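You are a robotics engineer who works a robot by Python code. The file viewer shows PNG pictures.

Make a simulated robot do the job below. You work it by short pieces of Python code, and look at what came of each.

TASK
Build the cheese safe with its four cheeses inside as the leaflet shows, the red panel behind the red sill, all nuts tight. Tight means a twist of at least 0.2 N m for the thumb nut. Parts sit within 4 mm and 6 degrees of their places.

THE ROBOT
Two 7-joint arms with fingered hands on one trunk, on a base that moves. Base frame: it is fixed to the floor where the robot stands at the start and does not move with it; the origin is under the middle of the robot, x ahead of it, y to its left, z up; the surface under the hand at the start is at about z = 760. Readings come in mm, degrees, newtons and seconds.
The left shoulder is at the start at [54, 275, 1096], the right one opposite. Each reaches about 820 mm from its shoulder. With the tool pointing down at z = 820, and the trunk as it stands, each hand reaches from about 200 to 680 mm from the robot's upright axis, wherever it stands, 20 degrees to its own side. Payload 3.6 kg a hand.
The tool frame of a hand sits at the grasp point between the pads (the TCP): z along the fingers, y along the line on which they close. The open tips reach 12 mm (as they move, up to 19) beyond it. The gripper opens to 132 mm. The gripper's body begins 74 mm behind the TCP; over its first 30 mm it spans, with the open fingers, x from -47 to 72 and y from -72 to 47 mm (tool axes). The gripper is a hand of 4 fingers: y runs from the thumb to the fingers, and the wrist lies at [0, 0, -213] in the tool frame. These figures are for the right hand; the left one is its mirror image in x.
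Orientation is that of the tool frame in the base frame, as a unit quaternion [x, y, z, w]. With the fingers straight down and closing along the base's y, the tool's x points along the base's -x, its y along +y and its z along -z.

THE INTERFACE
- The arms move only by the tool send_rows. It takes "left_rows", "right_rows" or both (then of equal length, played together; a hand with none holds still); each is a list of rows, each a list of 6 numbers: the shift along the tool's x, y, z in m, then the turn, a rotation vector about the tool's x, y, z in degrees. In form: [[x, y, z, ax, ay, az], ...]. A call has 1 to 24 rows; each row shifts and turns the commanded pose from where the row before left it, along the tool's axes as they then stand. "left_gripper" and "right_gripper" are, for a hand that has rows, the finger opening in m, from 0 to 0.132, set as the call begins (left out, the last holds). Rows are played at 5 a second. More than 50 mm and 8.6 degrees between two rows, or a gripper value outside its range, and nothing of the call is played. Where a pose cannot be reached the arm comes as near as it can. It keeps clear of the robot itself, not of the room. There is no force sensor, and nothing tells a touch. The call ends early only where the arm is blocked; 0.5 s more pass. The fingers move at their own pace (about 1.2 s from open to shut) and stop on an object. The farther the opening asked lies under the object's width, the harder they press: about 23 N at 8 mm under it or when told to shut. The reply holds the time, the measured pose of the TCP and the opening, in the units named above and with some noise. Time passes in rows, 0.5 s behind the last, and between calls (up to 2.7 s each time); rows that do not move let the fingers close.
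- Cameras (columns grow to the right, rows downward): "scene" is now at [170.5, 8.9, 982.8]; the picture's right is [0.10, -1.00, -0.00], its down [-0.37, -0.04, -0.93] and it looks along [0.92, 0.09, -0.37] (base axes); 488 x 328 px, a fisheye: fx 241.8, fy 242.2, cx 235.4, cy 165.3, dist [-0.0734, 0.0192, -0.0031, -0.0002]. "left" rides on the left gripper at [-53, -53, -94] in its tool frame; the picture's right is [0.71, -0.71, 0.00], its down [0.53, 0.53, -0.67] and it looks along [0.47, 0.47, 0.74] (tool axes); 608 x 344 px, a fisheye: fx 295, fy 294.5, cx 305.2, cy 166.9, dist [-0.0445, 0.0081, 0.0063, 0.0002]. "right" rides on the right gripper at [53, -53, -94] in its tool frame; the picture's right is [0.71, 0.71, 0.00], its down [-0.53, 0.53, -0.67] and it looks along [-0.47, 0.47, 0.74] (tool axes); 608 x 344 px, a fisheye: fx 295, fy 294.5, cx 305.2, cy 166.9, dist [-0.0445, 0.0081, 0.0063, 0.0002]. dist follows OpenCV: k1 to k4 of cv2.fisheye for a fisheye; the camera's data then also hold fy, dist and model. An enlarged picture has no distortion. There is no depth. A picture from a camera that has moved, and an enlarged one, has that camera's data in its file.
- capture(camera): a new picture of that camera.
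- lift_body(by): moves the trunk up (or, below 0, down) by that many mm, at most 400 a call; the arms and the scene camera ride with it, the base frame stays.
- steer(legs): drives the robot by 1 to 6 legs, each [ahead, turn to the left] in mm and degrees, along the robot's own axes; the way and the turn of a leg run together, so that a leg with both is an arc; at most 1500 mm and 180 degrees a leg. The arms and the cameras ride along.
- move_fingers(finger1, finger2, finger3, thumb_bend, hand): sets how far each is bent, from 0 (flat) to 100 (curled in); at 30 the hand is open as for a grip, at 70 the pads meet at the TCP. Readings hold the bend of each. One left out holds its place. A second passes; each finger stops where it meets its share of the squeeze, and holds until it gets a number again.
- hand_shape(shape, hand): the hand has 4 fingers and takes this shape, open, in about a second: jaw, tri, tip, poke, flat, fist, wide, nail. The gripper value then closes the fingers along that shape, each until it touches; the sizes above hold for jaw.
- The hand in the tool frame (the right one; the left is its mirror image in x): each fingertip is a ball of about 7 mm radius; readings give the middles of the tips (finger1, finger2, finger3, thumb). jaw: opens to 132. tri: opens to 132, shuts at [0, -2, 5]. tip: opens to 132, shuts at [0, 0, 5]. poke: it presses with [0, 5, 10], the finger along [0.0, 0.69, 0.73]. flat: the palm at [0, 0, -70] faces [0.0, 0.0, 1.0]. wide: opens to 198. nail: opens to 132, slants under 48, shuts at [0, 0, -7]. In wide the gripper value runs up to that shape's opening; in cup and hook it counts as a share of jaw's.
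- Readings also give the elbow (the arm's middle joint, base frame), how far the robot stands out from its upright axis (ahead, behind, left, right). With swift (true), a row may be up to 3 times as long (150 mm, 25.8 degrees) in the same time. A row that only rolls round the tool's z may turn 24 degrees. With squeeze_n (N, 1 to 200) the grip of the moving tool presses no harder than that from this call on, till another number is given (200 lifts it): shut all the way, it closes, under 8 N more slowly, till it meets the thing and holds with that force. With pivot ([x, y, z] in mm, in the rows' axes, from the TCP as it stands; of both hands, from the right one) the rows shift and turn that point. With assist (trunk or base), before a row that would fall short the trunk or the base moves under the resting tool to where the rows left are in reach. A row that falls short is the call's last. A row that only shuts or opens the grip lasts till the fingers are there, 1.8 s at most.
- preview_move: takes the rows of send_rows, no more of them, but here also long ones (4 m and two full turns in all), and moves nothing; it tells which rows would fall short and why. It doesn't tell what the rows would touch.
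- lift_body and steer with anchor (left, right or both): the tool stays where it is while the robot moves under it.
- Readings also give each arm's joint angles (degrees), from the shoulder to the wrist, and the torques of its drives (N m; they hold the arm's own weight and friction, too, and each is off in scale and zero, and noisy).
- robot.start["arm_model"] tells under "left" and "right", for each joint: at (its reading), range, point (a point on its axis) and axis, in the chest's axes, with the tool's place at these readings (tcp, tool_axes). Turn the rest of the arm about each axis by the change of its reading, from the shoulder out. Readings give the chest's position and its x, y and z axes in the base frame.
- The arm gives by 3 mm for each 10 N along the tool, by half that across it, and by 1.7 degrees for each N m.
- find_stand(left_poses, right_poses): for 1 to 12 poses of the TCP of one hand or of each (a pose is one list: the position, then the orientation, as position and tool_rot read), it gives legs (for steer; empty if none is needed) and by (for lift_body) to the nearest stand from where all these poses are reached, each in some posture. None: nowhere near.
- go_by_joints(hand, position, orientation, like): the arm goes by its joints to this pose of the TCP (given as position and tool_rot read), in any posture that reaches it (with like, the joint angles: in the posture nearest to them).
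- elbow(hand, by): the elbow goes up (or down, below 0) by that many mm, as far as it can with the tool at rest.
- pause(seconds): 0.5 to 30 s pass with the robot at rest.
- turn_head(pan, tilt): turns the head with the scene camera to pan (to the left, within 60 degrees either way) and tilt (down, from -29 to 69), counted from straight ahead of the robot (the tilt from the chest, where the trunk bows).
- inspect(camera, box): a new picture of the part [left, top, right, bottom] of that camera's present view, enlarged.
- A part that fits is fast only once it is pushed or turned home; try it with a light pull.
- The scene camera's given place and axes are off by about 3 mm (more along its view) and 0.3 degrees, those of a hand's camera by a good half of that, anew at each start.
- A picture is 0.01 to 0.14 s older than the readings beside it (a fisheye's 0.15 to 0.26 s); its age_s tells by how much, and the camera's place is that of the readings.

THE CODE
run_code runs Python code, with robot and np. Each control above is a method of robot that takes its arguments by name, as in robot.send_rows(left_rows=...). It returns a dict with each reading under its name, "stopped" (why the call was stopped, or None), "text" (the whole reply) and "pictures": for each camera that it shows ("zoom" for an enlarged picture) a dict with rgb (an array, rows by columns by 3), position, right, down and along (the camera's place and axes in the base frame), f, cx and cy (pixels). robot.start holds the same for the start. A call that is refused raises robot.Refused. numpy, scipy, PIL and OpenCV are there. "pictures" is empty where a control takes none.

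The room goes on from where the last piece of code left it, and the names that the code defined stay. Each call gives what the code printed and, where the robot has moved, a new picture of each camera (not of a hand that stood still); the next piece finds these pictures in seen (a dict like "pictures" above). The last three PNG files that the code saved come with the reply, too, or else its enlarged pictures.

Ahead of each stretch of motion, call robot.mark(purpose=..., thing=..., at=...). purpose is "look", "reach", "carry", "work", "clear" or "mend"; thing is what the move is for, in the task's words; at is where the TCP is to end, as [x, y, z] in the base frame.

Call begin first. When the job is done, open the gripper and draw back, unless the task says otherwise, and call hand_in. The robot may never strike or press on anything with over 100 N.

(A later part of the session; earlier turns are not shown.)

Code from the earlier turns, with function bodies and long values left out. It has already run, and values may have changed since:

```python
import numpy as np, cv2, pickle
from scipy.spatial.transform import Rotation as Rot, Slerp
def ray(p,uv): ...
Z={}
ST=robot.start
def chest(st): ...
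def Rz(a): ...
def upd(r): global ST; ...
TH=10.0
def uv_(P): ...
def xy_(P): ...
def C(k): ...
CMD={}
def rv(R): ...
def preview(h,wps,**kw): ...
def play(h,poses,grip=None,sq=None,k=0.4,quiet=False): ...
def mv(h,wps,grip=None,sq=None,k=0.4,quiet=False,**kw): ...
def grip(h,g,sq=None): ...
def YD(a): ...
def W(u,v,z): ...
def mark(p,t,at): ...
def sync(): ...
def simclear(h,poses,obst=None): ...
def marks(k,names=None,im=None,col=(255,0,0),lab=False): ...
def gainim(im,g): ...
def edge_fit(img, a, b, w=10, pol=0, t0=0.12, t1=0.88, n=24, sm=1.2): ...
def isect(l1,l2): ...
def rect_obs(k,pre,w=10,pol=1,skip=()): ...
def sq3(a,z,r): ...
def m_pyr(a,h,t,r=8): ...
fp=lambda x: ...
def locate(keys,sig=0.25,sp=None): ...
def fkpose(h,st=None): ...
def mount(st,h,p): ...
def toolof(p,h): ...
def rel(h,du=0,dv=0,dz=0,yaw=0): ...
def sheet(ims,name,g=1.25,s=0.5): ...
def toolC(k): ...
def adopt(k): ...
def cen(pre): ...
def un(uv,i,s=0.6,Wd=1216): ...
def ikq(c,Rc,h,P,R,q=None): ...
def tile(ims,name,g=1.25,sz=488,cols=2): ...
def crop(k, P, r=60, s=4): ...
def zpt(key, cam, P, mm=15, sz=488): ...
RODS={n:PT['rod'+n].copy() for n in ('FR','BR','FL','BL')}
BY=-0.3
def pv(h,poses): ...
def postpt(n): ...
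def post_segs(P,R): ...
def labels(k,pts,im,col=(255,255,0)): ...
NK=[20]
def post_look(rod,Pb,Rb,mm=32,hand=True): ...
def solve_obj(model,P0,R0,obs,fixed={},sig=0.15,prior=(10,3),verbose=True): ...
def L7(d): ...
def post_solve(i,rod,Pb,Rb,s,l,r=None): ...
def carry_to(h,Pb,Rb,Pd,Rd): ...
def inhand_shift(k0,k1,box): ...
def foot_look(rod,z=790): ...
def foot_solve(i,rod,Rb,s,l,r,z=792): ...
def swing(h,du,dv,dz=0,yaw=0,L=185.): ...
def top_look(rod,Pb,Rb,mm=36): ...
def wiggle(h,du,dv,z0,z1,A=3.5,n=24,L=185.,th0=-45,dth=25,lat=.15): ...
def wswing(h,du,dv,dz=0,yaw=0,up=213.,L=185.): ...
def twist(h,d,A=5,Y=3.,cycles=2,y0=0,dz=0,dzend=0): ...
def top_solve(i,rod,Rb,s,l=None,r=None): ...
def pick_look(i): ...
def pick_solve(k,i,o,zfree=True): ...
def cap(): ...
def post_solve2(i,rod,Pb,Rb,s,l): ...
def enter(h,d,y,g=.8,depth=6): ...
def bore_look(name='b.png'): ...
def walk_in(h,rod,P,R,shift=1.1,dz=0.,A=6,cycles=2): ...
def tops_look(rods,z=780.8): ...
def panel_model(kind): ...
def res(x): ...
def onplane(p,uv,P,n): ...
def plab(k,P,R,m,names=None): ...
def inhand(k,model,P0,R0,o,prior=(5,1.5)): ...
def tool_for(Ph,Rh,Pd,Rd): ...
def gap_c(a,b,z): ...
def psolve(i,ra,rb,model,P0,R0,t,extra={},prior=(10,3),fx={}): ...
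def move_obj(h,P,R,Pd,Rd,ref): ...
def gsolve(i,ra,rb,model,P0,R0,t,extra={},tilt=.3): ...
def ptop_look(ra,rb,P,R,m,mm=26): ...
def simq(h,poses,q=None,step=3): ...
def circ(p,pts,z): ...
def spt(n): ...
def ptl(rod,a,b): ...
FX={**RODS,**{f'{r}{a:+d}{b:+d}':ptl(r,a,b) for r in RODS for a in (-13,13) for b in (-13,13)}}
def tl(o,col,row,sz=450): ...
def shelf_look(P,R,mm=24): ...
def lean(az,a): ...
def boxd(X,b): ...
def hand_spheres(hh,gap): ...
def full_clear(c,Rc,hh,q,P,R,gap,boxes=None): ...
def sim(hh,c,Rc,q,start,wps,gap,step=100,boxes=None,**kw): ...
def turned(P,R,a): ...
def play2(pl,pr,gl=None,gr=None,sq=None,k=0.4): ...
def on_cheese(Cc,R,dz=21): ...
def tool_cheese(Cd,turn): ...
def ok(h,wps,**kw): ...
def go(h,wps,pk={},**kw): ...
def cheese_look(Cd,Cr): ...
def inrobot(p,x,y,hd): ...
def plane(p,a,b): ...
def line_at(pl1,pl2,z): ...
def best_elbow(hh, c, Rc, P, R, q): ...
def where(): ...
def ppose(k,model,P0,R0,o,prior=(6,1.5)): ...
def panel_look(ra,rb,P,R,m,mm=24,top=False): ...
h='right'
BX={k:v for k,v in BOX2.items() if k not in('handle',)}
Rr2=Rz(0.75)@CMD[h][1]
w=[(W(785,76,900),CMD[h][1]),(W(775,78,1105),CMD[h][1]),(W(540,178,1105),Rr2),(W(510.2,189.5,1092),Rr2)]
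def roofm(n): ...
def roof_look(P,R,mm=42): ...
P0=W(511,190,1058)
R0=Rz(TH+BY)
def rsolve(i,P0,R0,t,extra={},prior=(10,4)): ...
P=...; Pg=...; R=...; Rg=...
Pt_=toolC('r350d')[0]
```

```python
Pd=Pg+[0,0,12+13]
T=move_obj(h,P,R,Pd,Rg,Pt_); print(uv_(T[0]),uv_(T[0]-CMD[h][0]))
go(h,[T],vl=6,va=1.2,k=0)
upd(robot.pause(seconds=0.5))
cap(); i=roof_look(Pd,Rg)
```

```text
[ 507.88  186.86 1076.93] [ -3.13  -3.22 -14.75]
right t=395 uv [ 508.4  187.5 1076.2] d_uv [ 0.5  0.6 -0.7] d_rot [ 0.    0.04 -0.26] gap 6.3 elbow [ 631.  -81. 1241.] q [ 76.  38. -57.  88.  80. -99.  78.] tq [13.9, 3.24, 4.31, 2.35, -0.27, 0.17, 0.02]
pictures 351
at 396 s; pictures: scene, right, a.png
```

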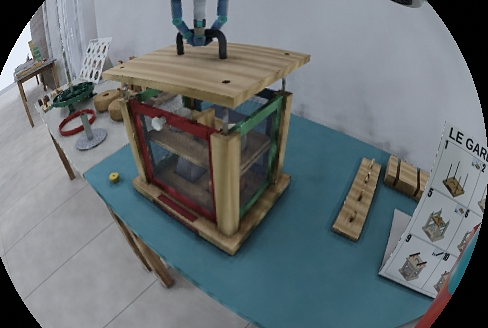

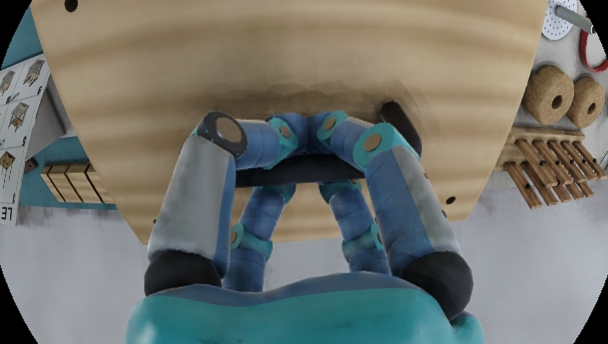

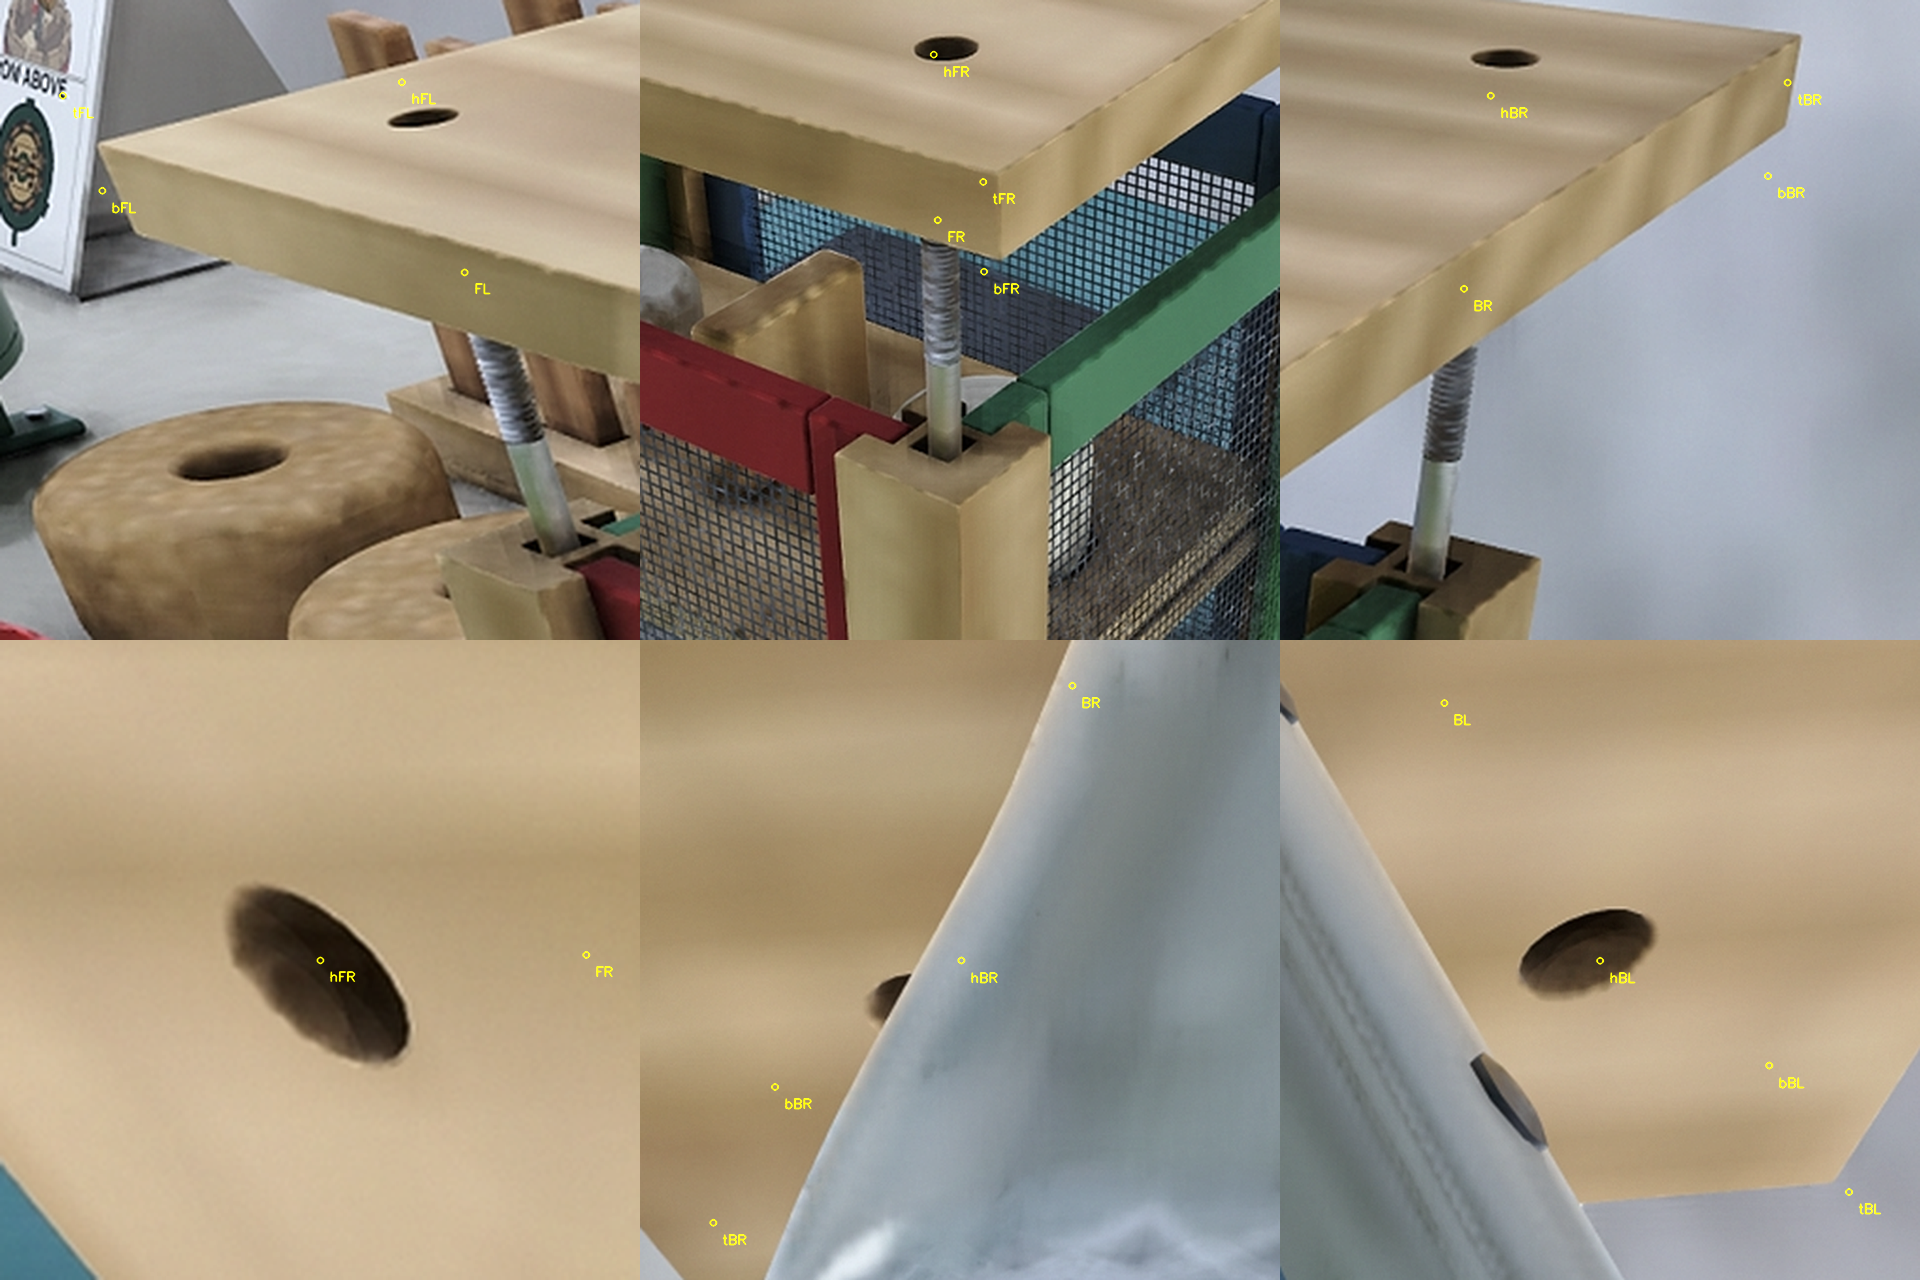

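```python
def onrod(p,uv,rod):
    d=ray(p,uv); o=p['position']; t=(RODS[rod][:2]-o[:2])@d[:2]/(d[:2]@d[:2]); return o+t*d
for k,rod,uv,tip in [('s350a','FL',(506,457),(459,316)),('s350b','FR',(950-640,390),(946-640,270)),('s350c','BR',(1464-1280,476),(1482-1280,331))]:
    X=onrod(C(k),uv,rod); print(rod,uv_(X-RODS[rod]),uv_(onrod(C(k),tip,rod)-RODS[rod])); FX[rod+'t']=X
for k,n,uv in [('s350a','FL-13+13',(431,555)),('s350a','FL-13-13',(515,585)),('s350b','FR-13-13',(324,508)),('s350b','FR-13+13',(220,467)),('s350b','FR+13-13',(398,451)),('s350c','BR+13-13',(266,559)),('s350c','BR-13-13',(200,602))]:
    p=C(k); d=ray(p,uv); X=p['position']+d*((FX[n]-p['position'])@d); print(n,uv_(X-FX[n])); FX[n]=X
P,R,Pg,Rg=rsolve(351,Pd,Rg,[{'tFL':(97,145),'bFL':(136,234),'hFL':(423,118),'FLt':(523,437),'FL-13+13':(434,555),'FL-13-13':(539,591)},
{'tFR':(999,172),'bFR':(1001,260),'hFR':(947,48),'FRt':(943,361),'FR-13-13':(960,504),'FR-13+13':(835,455),'FR+13-13':(1050,435)},
{'hBR':(1505,58),'tBR':(1801,35),'bBR':(1785,126),'BRt':(1443,458),'BR+13-13':(1540,559),'BR-13-13':(1460,612)},
{'hFR':(318,974)},None,{'hBL':(1587,953),'tBL':(1833,1182)}])
Pt_=toolC('r351d')[0]; print(uv_(Pt_),uv_(P))
```

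```text
FL [ -0.02   0.01 -23.92] [-0.04  0.02  0.43]
FR [  0.12  -0.16 -24.8 ] [ 0.03 -0.04  0.  ]
BR [  0.22  -0.54 -24.42] [ 0.06 -0.14  0.15]
FL-13+13 [-0.09 -0.25 -0.7 ]
FL-13-13 [ 0.13 -0.05  0.04]
FR-13-13 [0.12 0.09 0.21]
FR-13+13 [ 0.17 -0.35 -0.16]
FR+13-13 [-0.43  0.25 -0.35]
BR+13-13 [-0.16 -0.06 -0.43]
BR-13-13 [-0.16  0.91  0.44]
sd [0.17 0.19 0.13 0.05 0.05 0.04] off>0.35mm: [('s351a', 'hFL', np.float64(0.36)), ('s351a', 'FL-13-13', np.float64(0.54)), ('s351c', 'BR-13-13', np.float64(0.37))]
 hole FR underside to rod tip [ 1.2 -1.8 13.9]
 hole BR underside to rod tip [ 1.2 -0.9 17.5]
 hole FL underside to rod tip [ 0.4 -1.9  8.5]
 hole BL underside to rod tip [ 0.3 -1.1 12.2]
 centre [ 0.78 -1.4  13.05] rot [-1.39 -1.31  0.21]
[ 508.63  187.22 1077.27] [ 510.74  187.65 1045.92]
at 396 s; pictures: none, as the robot has not moved
```

```python
Pd=Pg+[0,0,12+6.5]
Rd=Rot.from_rotvec(np.radians(xy_([0,-0.6,0]))).as_matrix()@Rg
T=move_obj(h,P,R,Pd,Rd,Pt_); print(uv_(T[0]),uv_(T[0]-CMD[h][0]))
go(h,[T],vl=4,va=0.8,k=0)
cap(); i=roof_look(Pd,Rg,mm=40)
```

```text
[ 507.77  187.22 1070.39] [-0.11  0.36 -6.53]
right t=396 uv [ 507.9  187.5 1070.3] d_uv [ 0.1  0.2 -0.1] d_rot [-0.14 -0.04 -0.02] gap 6.3 elbow [ 628.  -87. 1233.] q [ 75.  39. -57.  89.  79. -98.  78.] tq [13.87, 3.23, 4.24, 2.64, -0.29, 0.18, 0.03]
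pictures 352
at 396 s; pictures: scene, right, a.png
```

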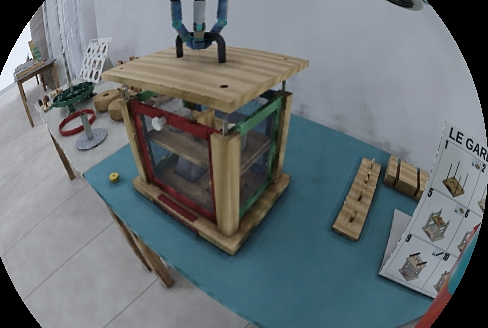

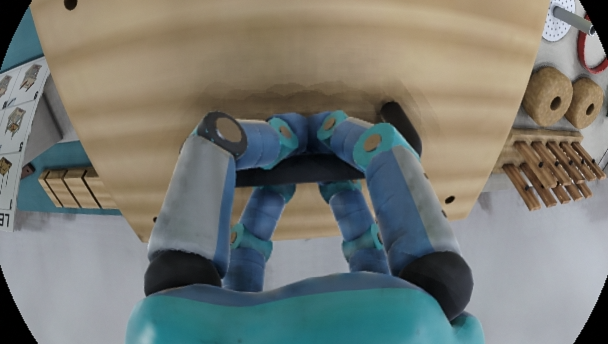

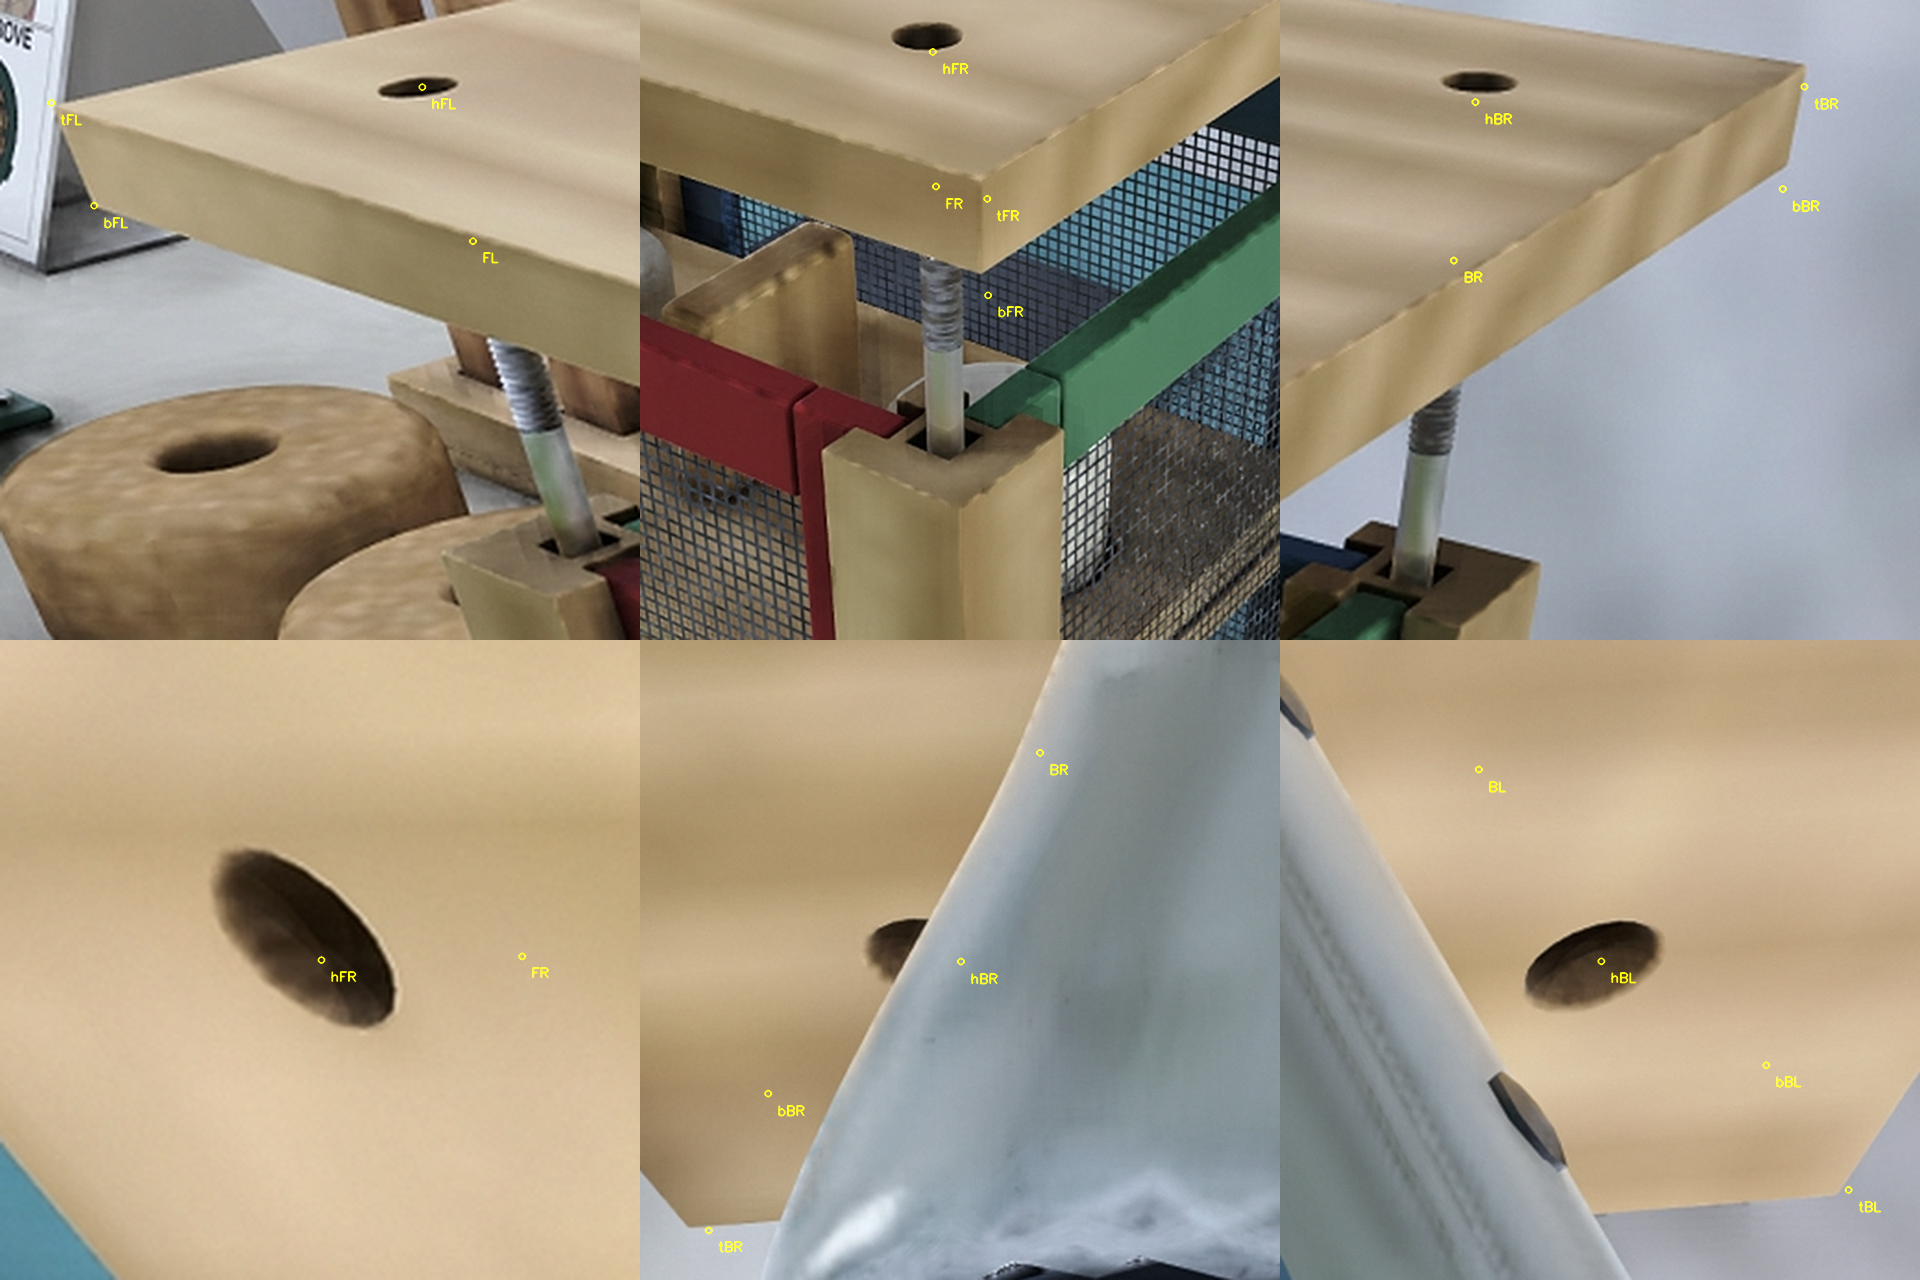

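```python
P,R,Pg,Rg=rsolve(352,Pd,Rg,[{'tFL':(54,105),'bFL':(96,206),'hFL':(418,87),'FLt':(543,428),'FL-13+13':(441,554),'FL-13-13':(558,597)},
{'tFR':(980,177),'bFR':(981,274),'hFR':(926,35),'FRt':(943,347),'FR-13-13':(960,504),'FR-13+13':(822,450),'FR+13-13':(1062,428)},
{'hBR':(1480,82),'tBR':(1807,65),'bBR':(1787,166),'BRt':(1429,450),'BR+13-13':(1540,564),'BR-13-13':(1448,621)},
{'hFR':(304,938)},{'tBR':(689,1227)},{'hBL':(1593,965),'tBL':(1838,1194)}])
Pt_=toolC('r352d')[0]; print(uv_(Pt_),uv_(P))
```

```text
sd [0.18 0.2  0.13 0.05 0.05 0.04] off>0.35mm: [('s352a', 'hFL', np.float64(0.44)), ('s352a', 'FL-13+13', np.float64(0.43)), ('s352a', 'FL-13-13', np.float64(0.43)), ('s352c', 'hBR', np.float64(0.41))]
 hole FR underside to rod tip [-1.9 -0.6  9.5]
 hole BR underside to rod tip [-1.8 -0.8  9.4]
 hole FL underside to rod tip [-1.3 -0.7  7.2]
 hole BL underside to rod tip [-1.4 -0.9  7.1]
 centre [-1.62 -0.76  8.28] rot [-0.58  0.04 -0.16]
[ 506.95  186.65 1072.19] [ 508.63  188.13 1041.17]
at 396 s; pictures: none, as the robot has not moved
```

```python
go(h,[rel(h,du=1.5,dv=0.7,dz=-5.5,yaw=0.1)],vl=4,va=0.8,k=0)
Pd=Pg+[0,0,12+2.8]
cap(); i=roof_look(Pd,Rg,mm=40)
```

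```text
right t=397 uv [ 508.8  187.4 1064.6] d_uv [-0.5 -0.5 -0.3] d_rot [-0.14 -0.04 -0.12] gap 6.3 elbow [ 630.  -86. 1231.] q [ 74.  39. -57.  89.  79. -97.  78.] tq [13.75, 2.53, 4.18, 2.83, -0.29, 0.14, 0.03]
pictures 353
at 397 s; pictures: scene, right, a.png
```

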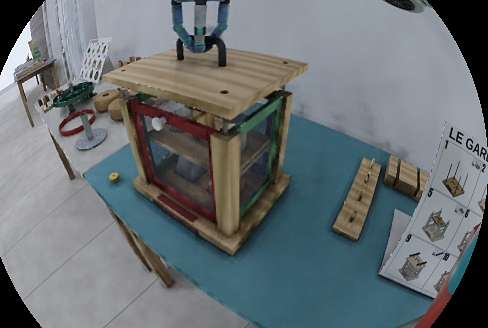

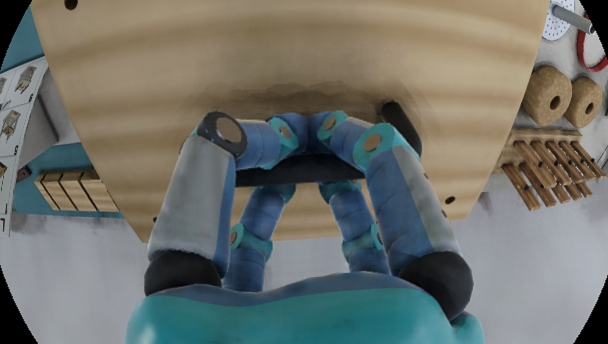

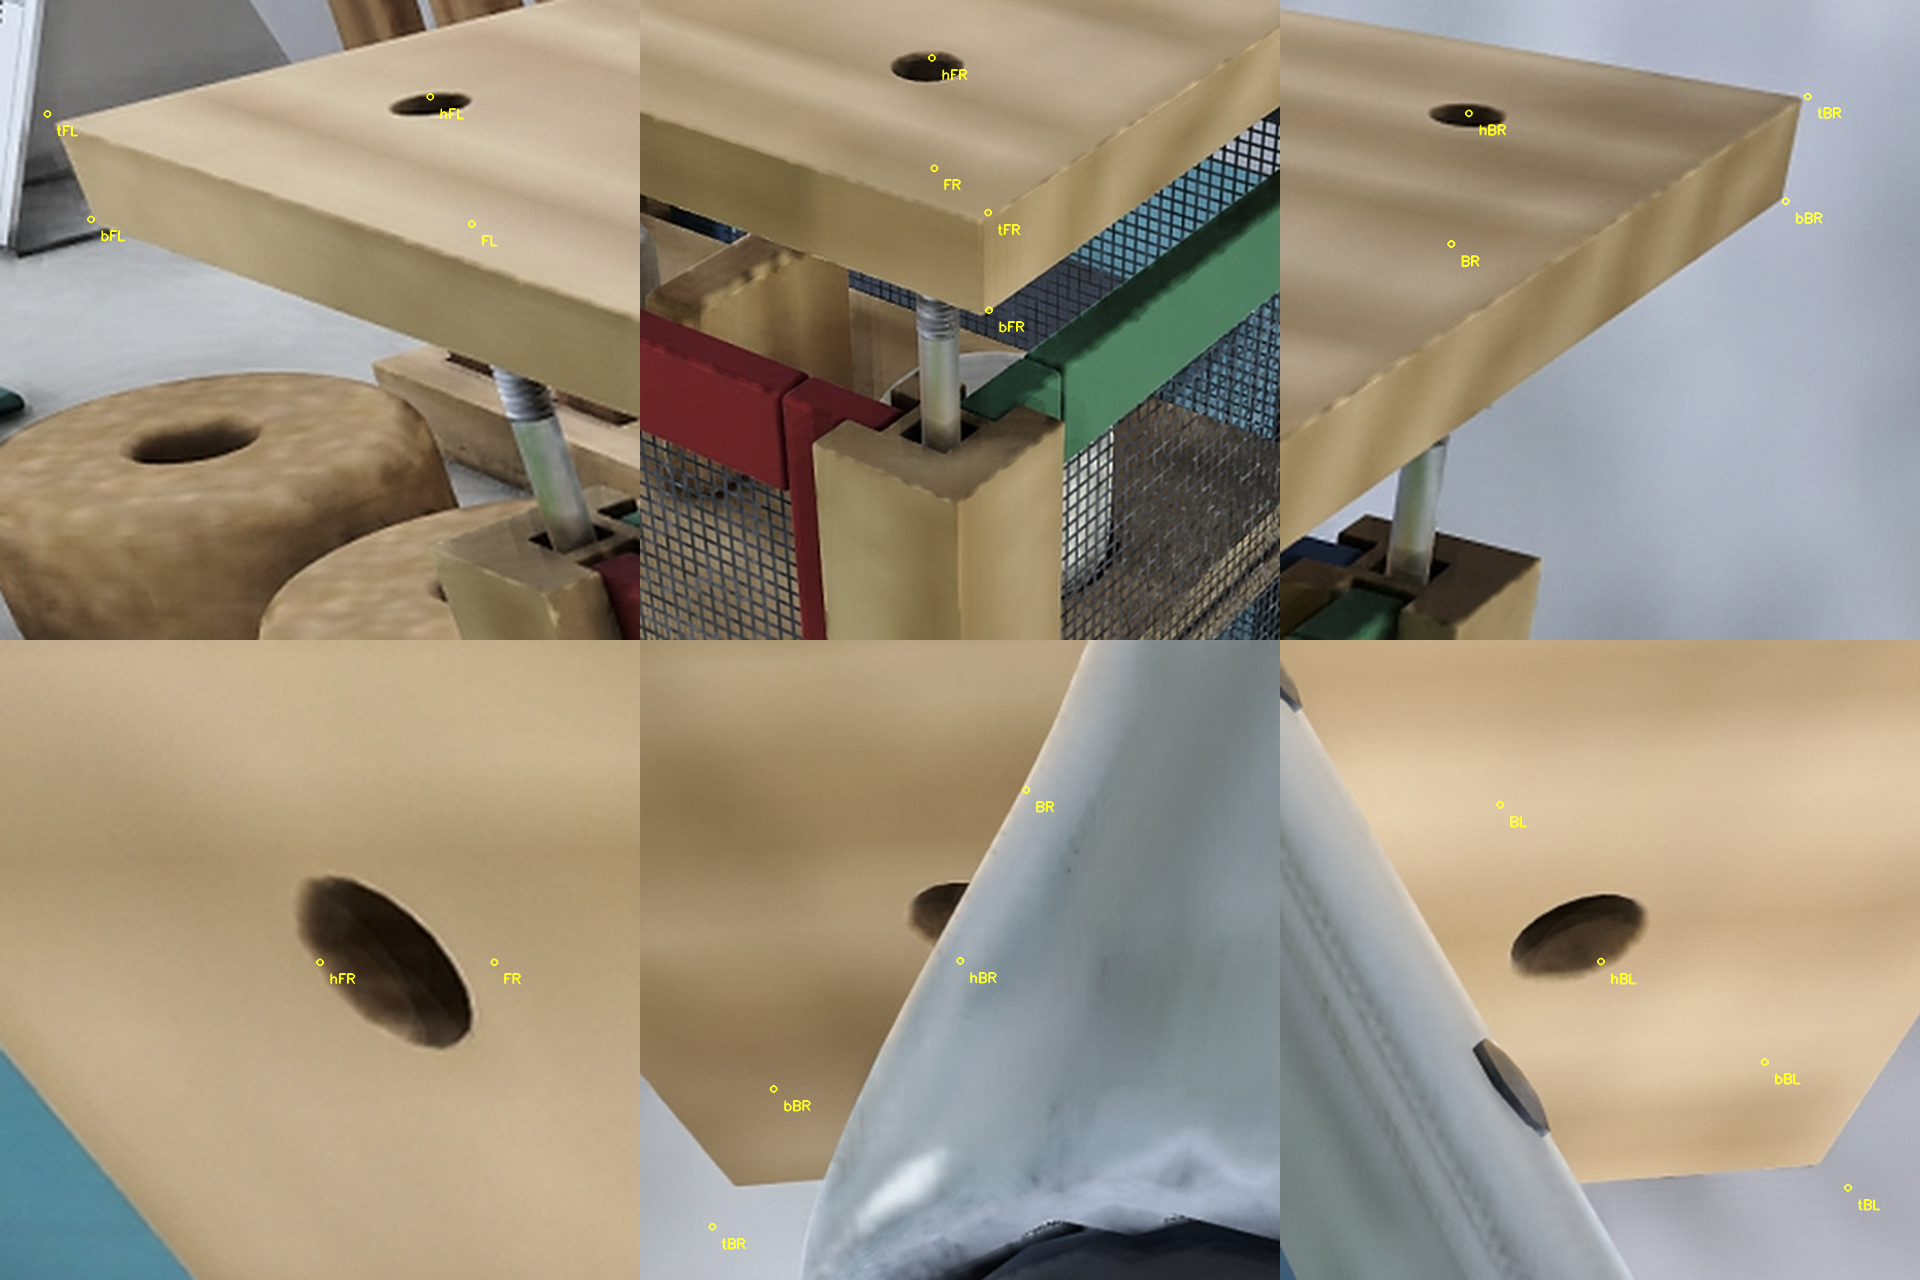

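```python
P,R,Pg,Rg=rsolve(353,Pd,Rg,[{'tFL':(53,123),'bFL':(96,225),'hFL':(430,103),'FLt':(532,417),'FL-13+13':(432,544),'FL-13-13':(553,591)},
{'tFR':(983,219),'bFR':(984,316),'hFR':(927,66),'FRt':(938,333),'FR-13-13':(957,500),'FR-13+13':(813,444),'FR+13-13':(1062,421)},
{'hBR':(1467,115),'tBR':(1802,99),'bBR':(1782,201),'BR+13-13':(1541,559),'BR-13-13':(1445,619)},
{'hFR':(385,962)},{'tBR':(735,1186)},{'hBL':(1579,936),'tBL':(1820,1163)}])
Pt_=toolC('r353d')[0]; print(uv_(Pt_),uv_(P))
```

```text
sd [0.21 0.23 0.16 0.05 0.05 0.04] off>0.35mm: [('s353a', 'FLt', np.float64(0.71)), ('s353a', 'FL-13+13', np.float64(0.72)), ('s353a', 'FL-13-13', np.float64(0.52)), ('s353c', 'BR-13-13', np.float64(0.4))]
 hole FR underside to rod tip [-0.1  0.2  1.9]
 hole BR underside to rod tip [-0.   0.4  2.6]
 hole FL underside to rod tip [0.  0.2 1.6]
 hole BL underside to rod tip [-0.1  0.3  2.4]
 centre [-0.05  0.27  2.13] rot [-0.06 -0.24 -0.03]
[ 508.63  187.91 1066.41] [ 510.14  189.05 1035.02]
at 397 s; pictures: none, as the robot has not moved
```

```python
go(h,[rel(h,dz=-15.5)],vl=4,k=0)
Pd=Pg+[0,0,12-13.4]
cap(); i=roof_look(Pd,Rg,mm=40)
```

```text
right t=398 uv [ 508.4  189.6 1049.9] d_uv [-0.8  1.7  0.5] d_rot [-0.25 -0.25 -0.02] gap 6.3 elbow [ 629.  -89. 1224.] q [ 73.  38. -58.  89.  77. -96.  77.] tq [13.96, 2.4, 4.04, 2.14, -0.31, 0.21, -0.01]
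pictures 354
at 398 s; pictures: scene, right, a.png
```

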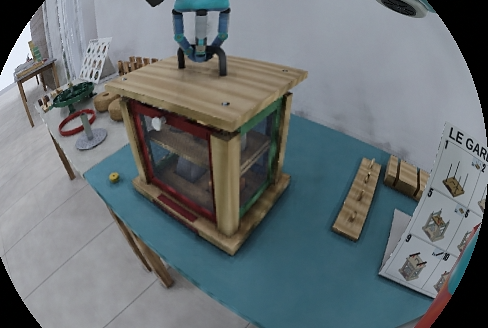

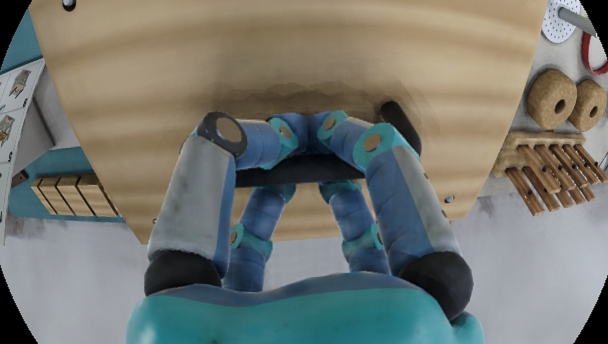

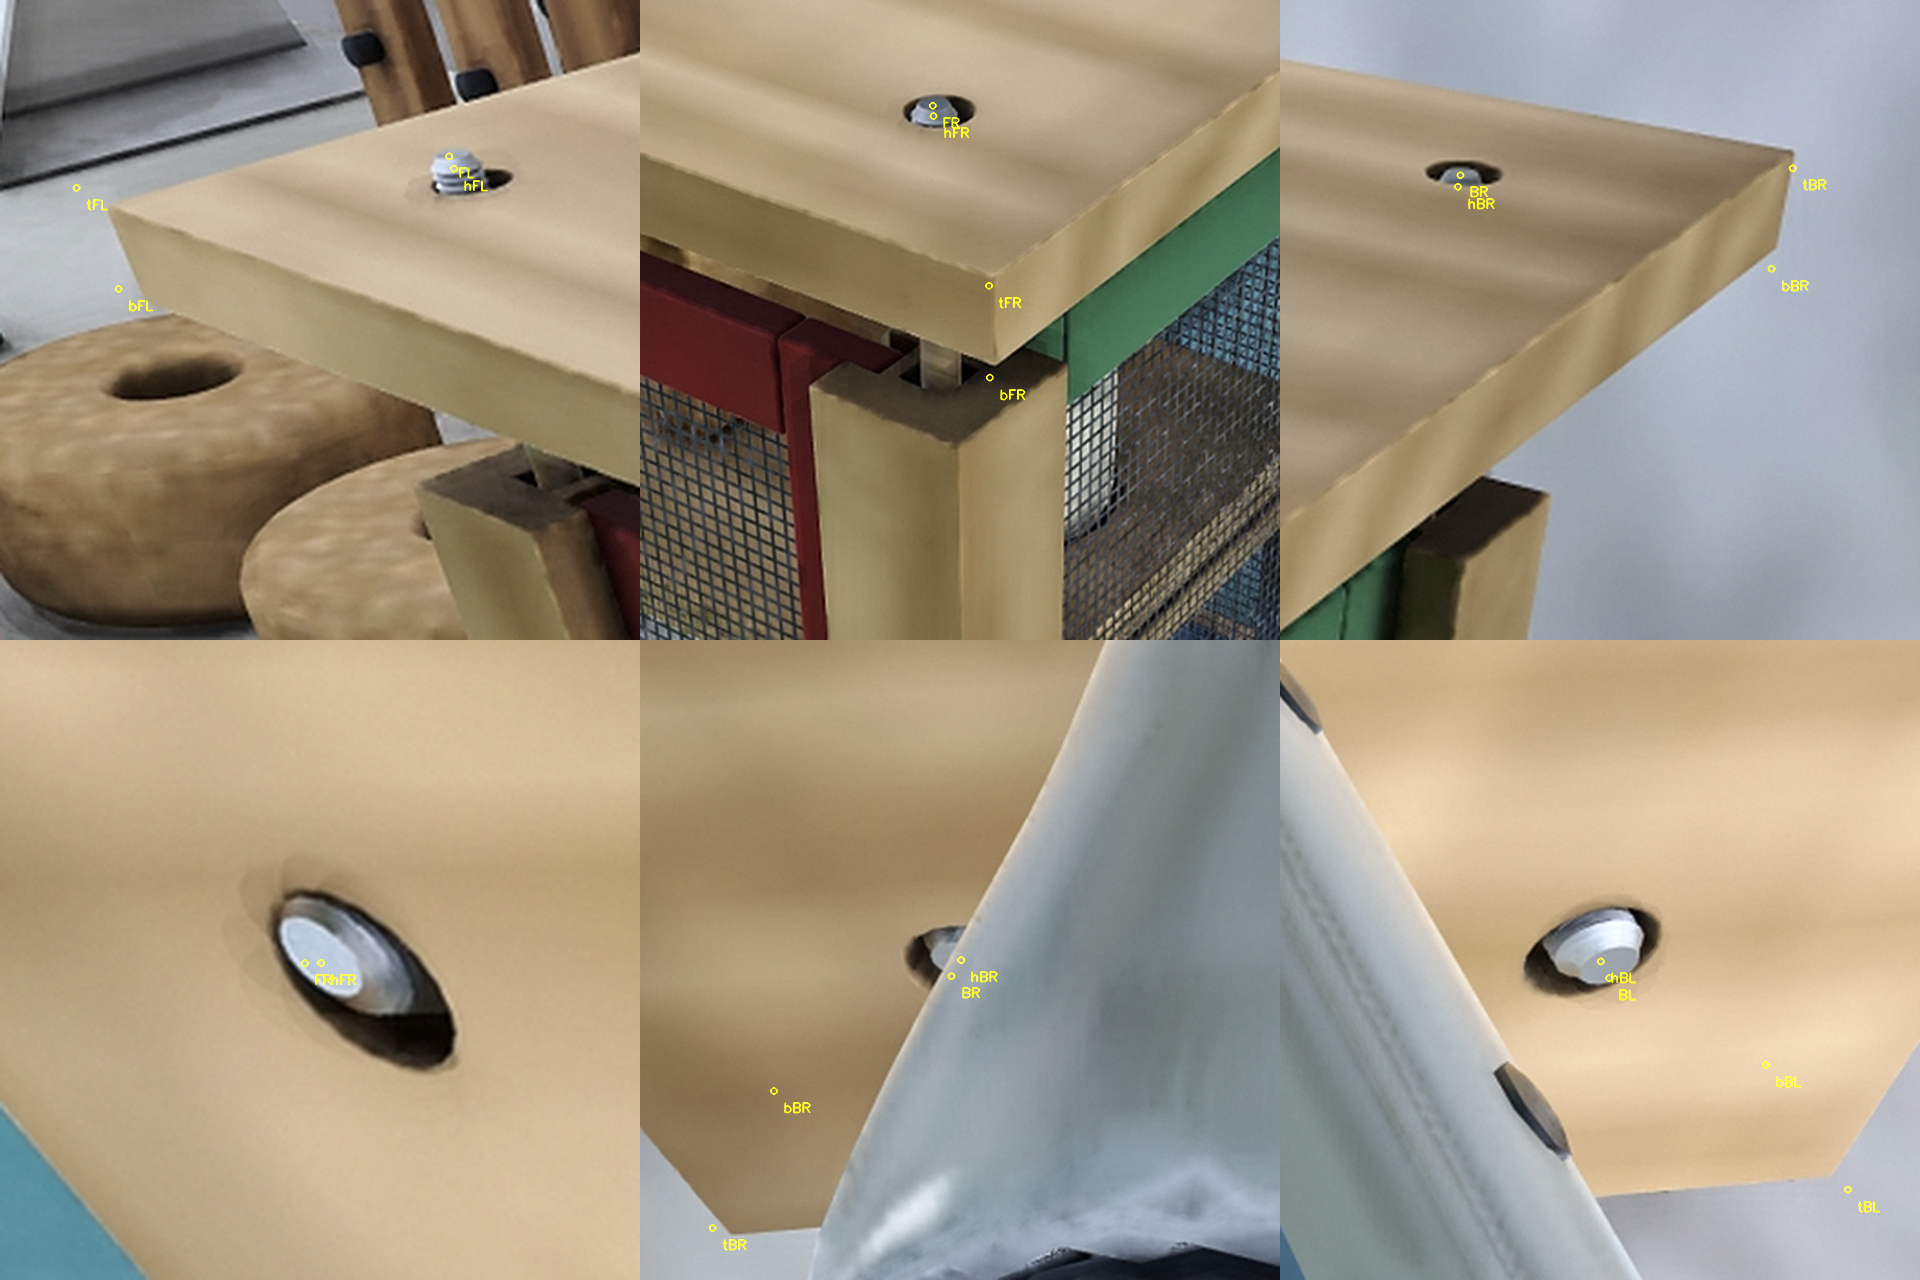

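```python
go(h,[rel(h,dz=-29.5,dv=0.7,du=-0.3)],vl=6,k=0)
Pd=Pg+[0,0,12-40.1]
cap(); i=roof_look(Pd,Rg,mm=40)
```

```text
right t=400 uv [ 508.9  190.3 1021.9] d_uv [-0.1  1.7  2. ] d_rot [-0.1  -0.19 -0.24] gap 6.3 elbow [ 630.  -89. 1207.] q [ 70.  38. -59.  88.  75. -93.  77.] tq [12.49, 2.59, 3.33, 2.73, -0.18, 0.08, 0.0]
pictures 355
at 400 s; pictures: scene, right, a.png
```

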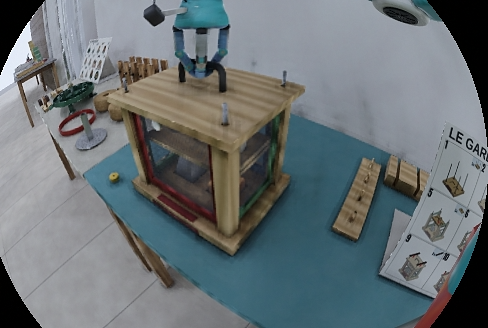

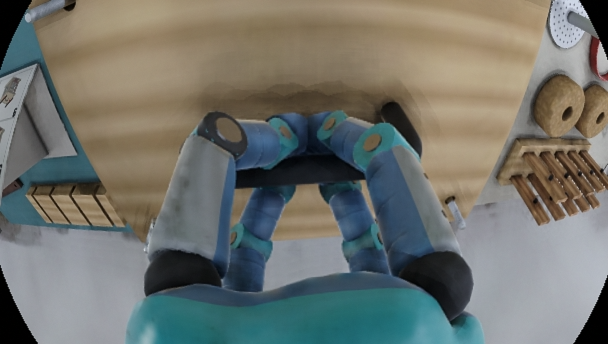

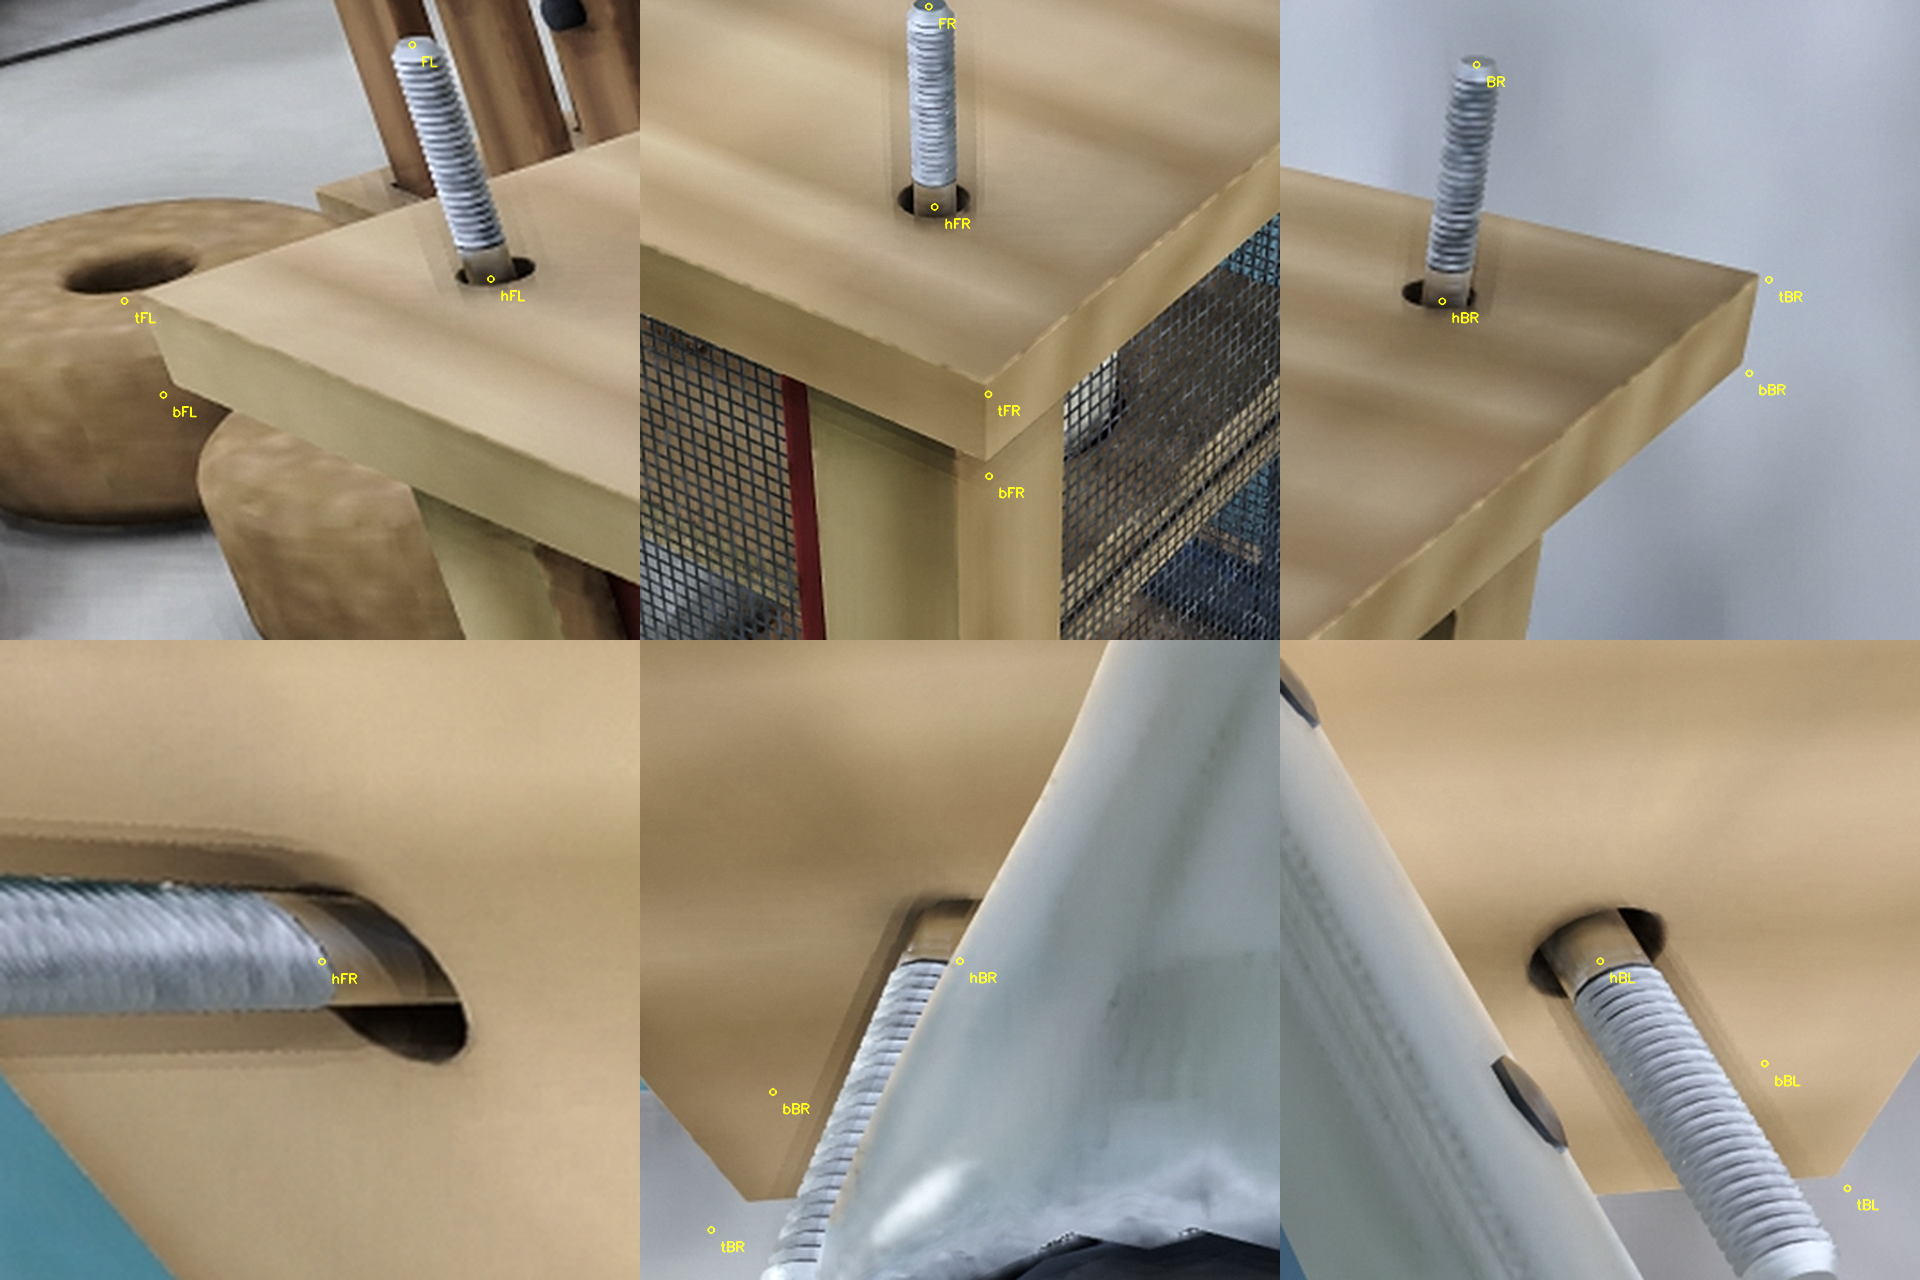

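```python
BX['roof']=([400,49,981],[620,329,993]); BX['rhandle']=([504,138,993],[516,240,1039])
c,Rc=chest(ST); q=np.array(ST['right_joint angles']); print(uv_(c), uv_(c+Rc@np.array([38.7,-277.1,19.2])))
B1=W(424.7,-672.4,0)
yb=-135-1.4
w1=[(CMD[h][0]+[0,0,75],CMD[h][1]),(W(680,20,1095),YD(-60)),(W(745,-260,1090),YD(-85)),(W(660,-560,1085),YD(-115)),(W(470,-690,1040),YD(yb)),(W(425,-672,900),YD(yb))]
q1=sim(h,c,Rc,q,CMD[h],w1,62,boxes=BX,blend=90)
q2=sim(h,c,Rc,q1,w1[-1],[(W(425,-672,773),YD(yb))],62,boxes=BX)
w3=[(W(425,-672,900),YD(yb)),(W(450,-690,1070),YD(yb+5)),(W(680,-560,1090),YD(-90)),(W(760,-260,1090),YD(-50)),(W(690,50,1090),YD(0)),(W(510.8,298.6,1085),YD(44.7)),(W(510.8,298.6,1006),YD(44.7))]
q3=sim(h,c,Rc,q2,(W(425,-672,773),YD(yb)),w3,45,boxes=BX,blend=90)
print(ok(h,w1,blend=90))
```

```text
[ 130.35 -177.53 1252.  ] [ 389.34 -283.44 1270.93]
  n 32 err 119.0 end q [  36.  147. -147.  126.  114.  -14.   46.] elbow [ 495. -504. 1462.] j7 -8.0 78.0 j6 101.0 {'hand': (12, 'rhandle', 0)}
  n 5 err 130.4 end q [ -22.   77. -118.   94.  108.   52.   80.] elbow [ 593. -526. 1175.] j7 54.0 80.0 j6 57.0 {}
  n 39 err 225.2 end q [-66. 147.  61. 109. -74.  30. 159.] elbow [ 641. -235. 1402.] j7 79.0 172.0 j6 67.0 {'hand': (0, 'roof', 38)}
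right hand would fall short: row 14, 15, 16, 17, 18, 19, 20, 21, 22, 23, 24 (row 14: joint 2 at its end (1 is at the shoulder); short by 63.0 mm and 6.0 degrees; another posture of the arm reaches the last pose; with assist the robot looks for a place from which the rows are in reach)
right fingertips at the last pose, as now bent (base frame): [[538.0, -584.0, 897.0], [540.0, -591.0, 897.0], [532
False
at 400 s; pictures: scene
```

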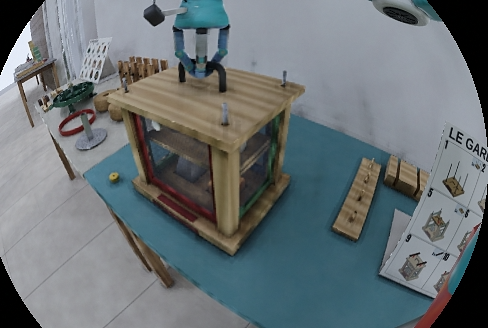

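```python
yb=-123
w1=[(CMD[h][0]+[0,0,75],CMD[h][1]),(W(700,30,1095),YD(-65)),(W(810,-230,1080),YD(-100)),(W(790,-500,1010),YD(yb))]
q1=sim(h,c,Rc,q,CMD[h],w1,62,boxes=BX,blend=90)
q2=sim(h,c,Rc,q1,w1[-1],[(W(765,-578,860),YD(yb)),(W(762,-580,773),YD(yb))],62,boxes=BX)
w3=[(W(775,-575,880),YD(yb)),(W(800,-500,1075),YD(yb+5)),(W(810,-230,1090),YD(-100)),(W(700,100,1090),YD(-60)),(W(510.8,298.6,1085),YD(-45.3)),(W(510.8,298.6,1006),YD(-45.3))]
q3=sim(h,c,Rc,q2,(W(762,-580,773),YD(yb)),w3,45,boxes=BX,blend=90)
print(ok(h,w1,blend=90))
print(preview(h,w1+[(W(765,-578,860),YD(yb)),(W(762,-580,773),YD(yb))]))
```

```text
n 23 err 0.0 end q [  31.  132. -101.   94.  147.  -42.   30.] elbow [ 581. -474. 1426.] j7 30.0 79.0 j6 101.0 {'hand': (12, 'rhandle', 0)}
  n 8 err 27.9 end q [-36.  86. -42.  64. 152. -29.  16.] elbow [ 612. -519. 1230.] j7 10.0 27.0 j6 39.0 {'hand': (9, 'leaf0', 7), 'body': (26, 'leaf1', 7), 'wrist': (39, 'leaf2', 7), 'fore': (24, 'leaf5', 7)}
  n 32 err 225.2 end q [-66. 147.  61. 109. 106. -30.  69.] elbow [ 641. -235. 1402.] j7 10.0 69.0 j6 82.0 {'hand': (0, 'roof', 31), 'body': (34, 'leaf2', 0), 'fore': (-37, 'wall', 7)}
True
right hand would fall short: row 22, 23, 24 (row 22: joint 3, 5 at its end (1 is at the shoulder); short by 73.0 mm and 0.0 degrees; another posture of the arm reaches the last pose; with assist the robot looks for a place from which the rows are in reach)
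right fingertips at the last pose, as now bent (base frame): [[853.0, -435.0, 770.0], [857.0, -441.0, 770.0], [849.0, -443.0, 770.0], [846.0, -436.0, 772.0]]
at 400 s; pictures: scene
```

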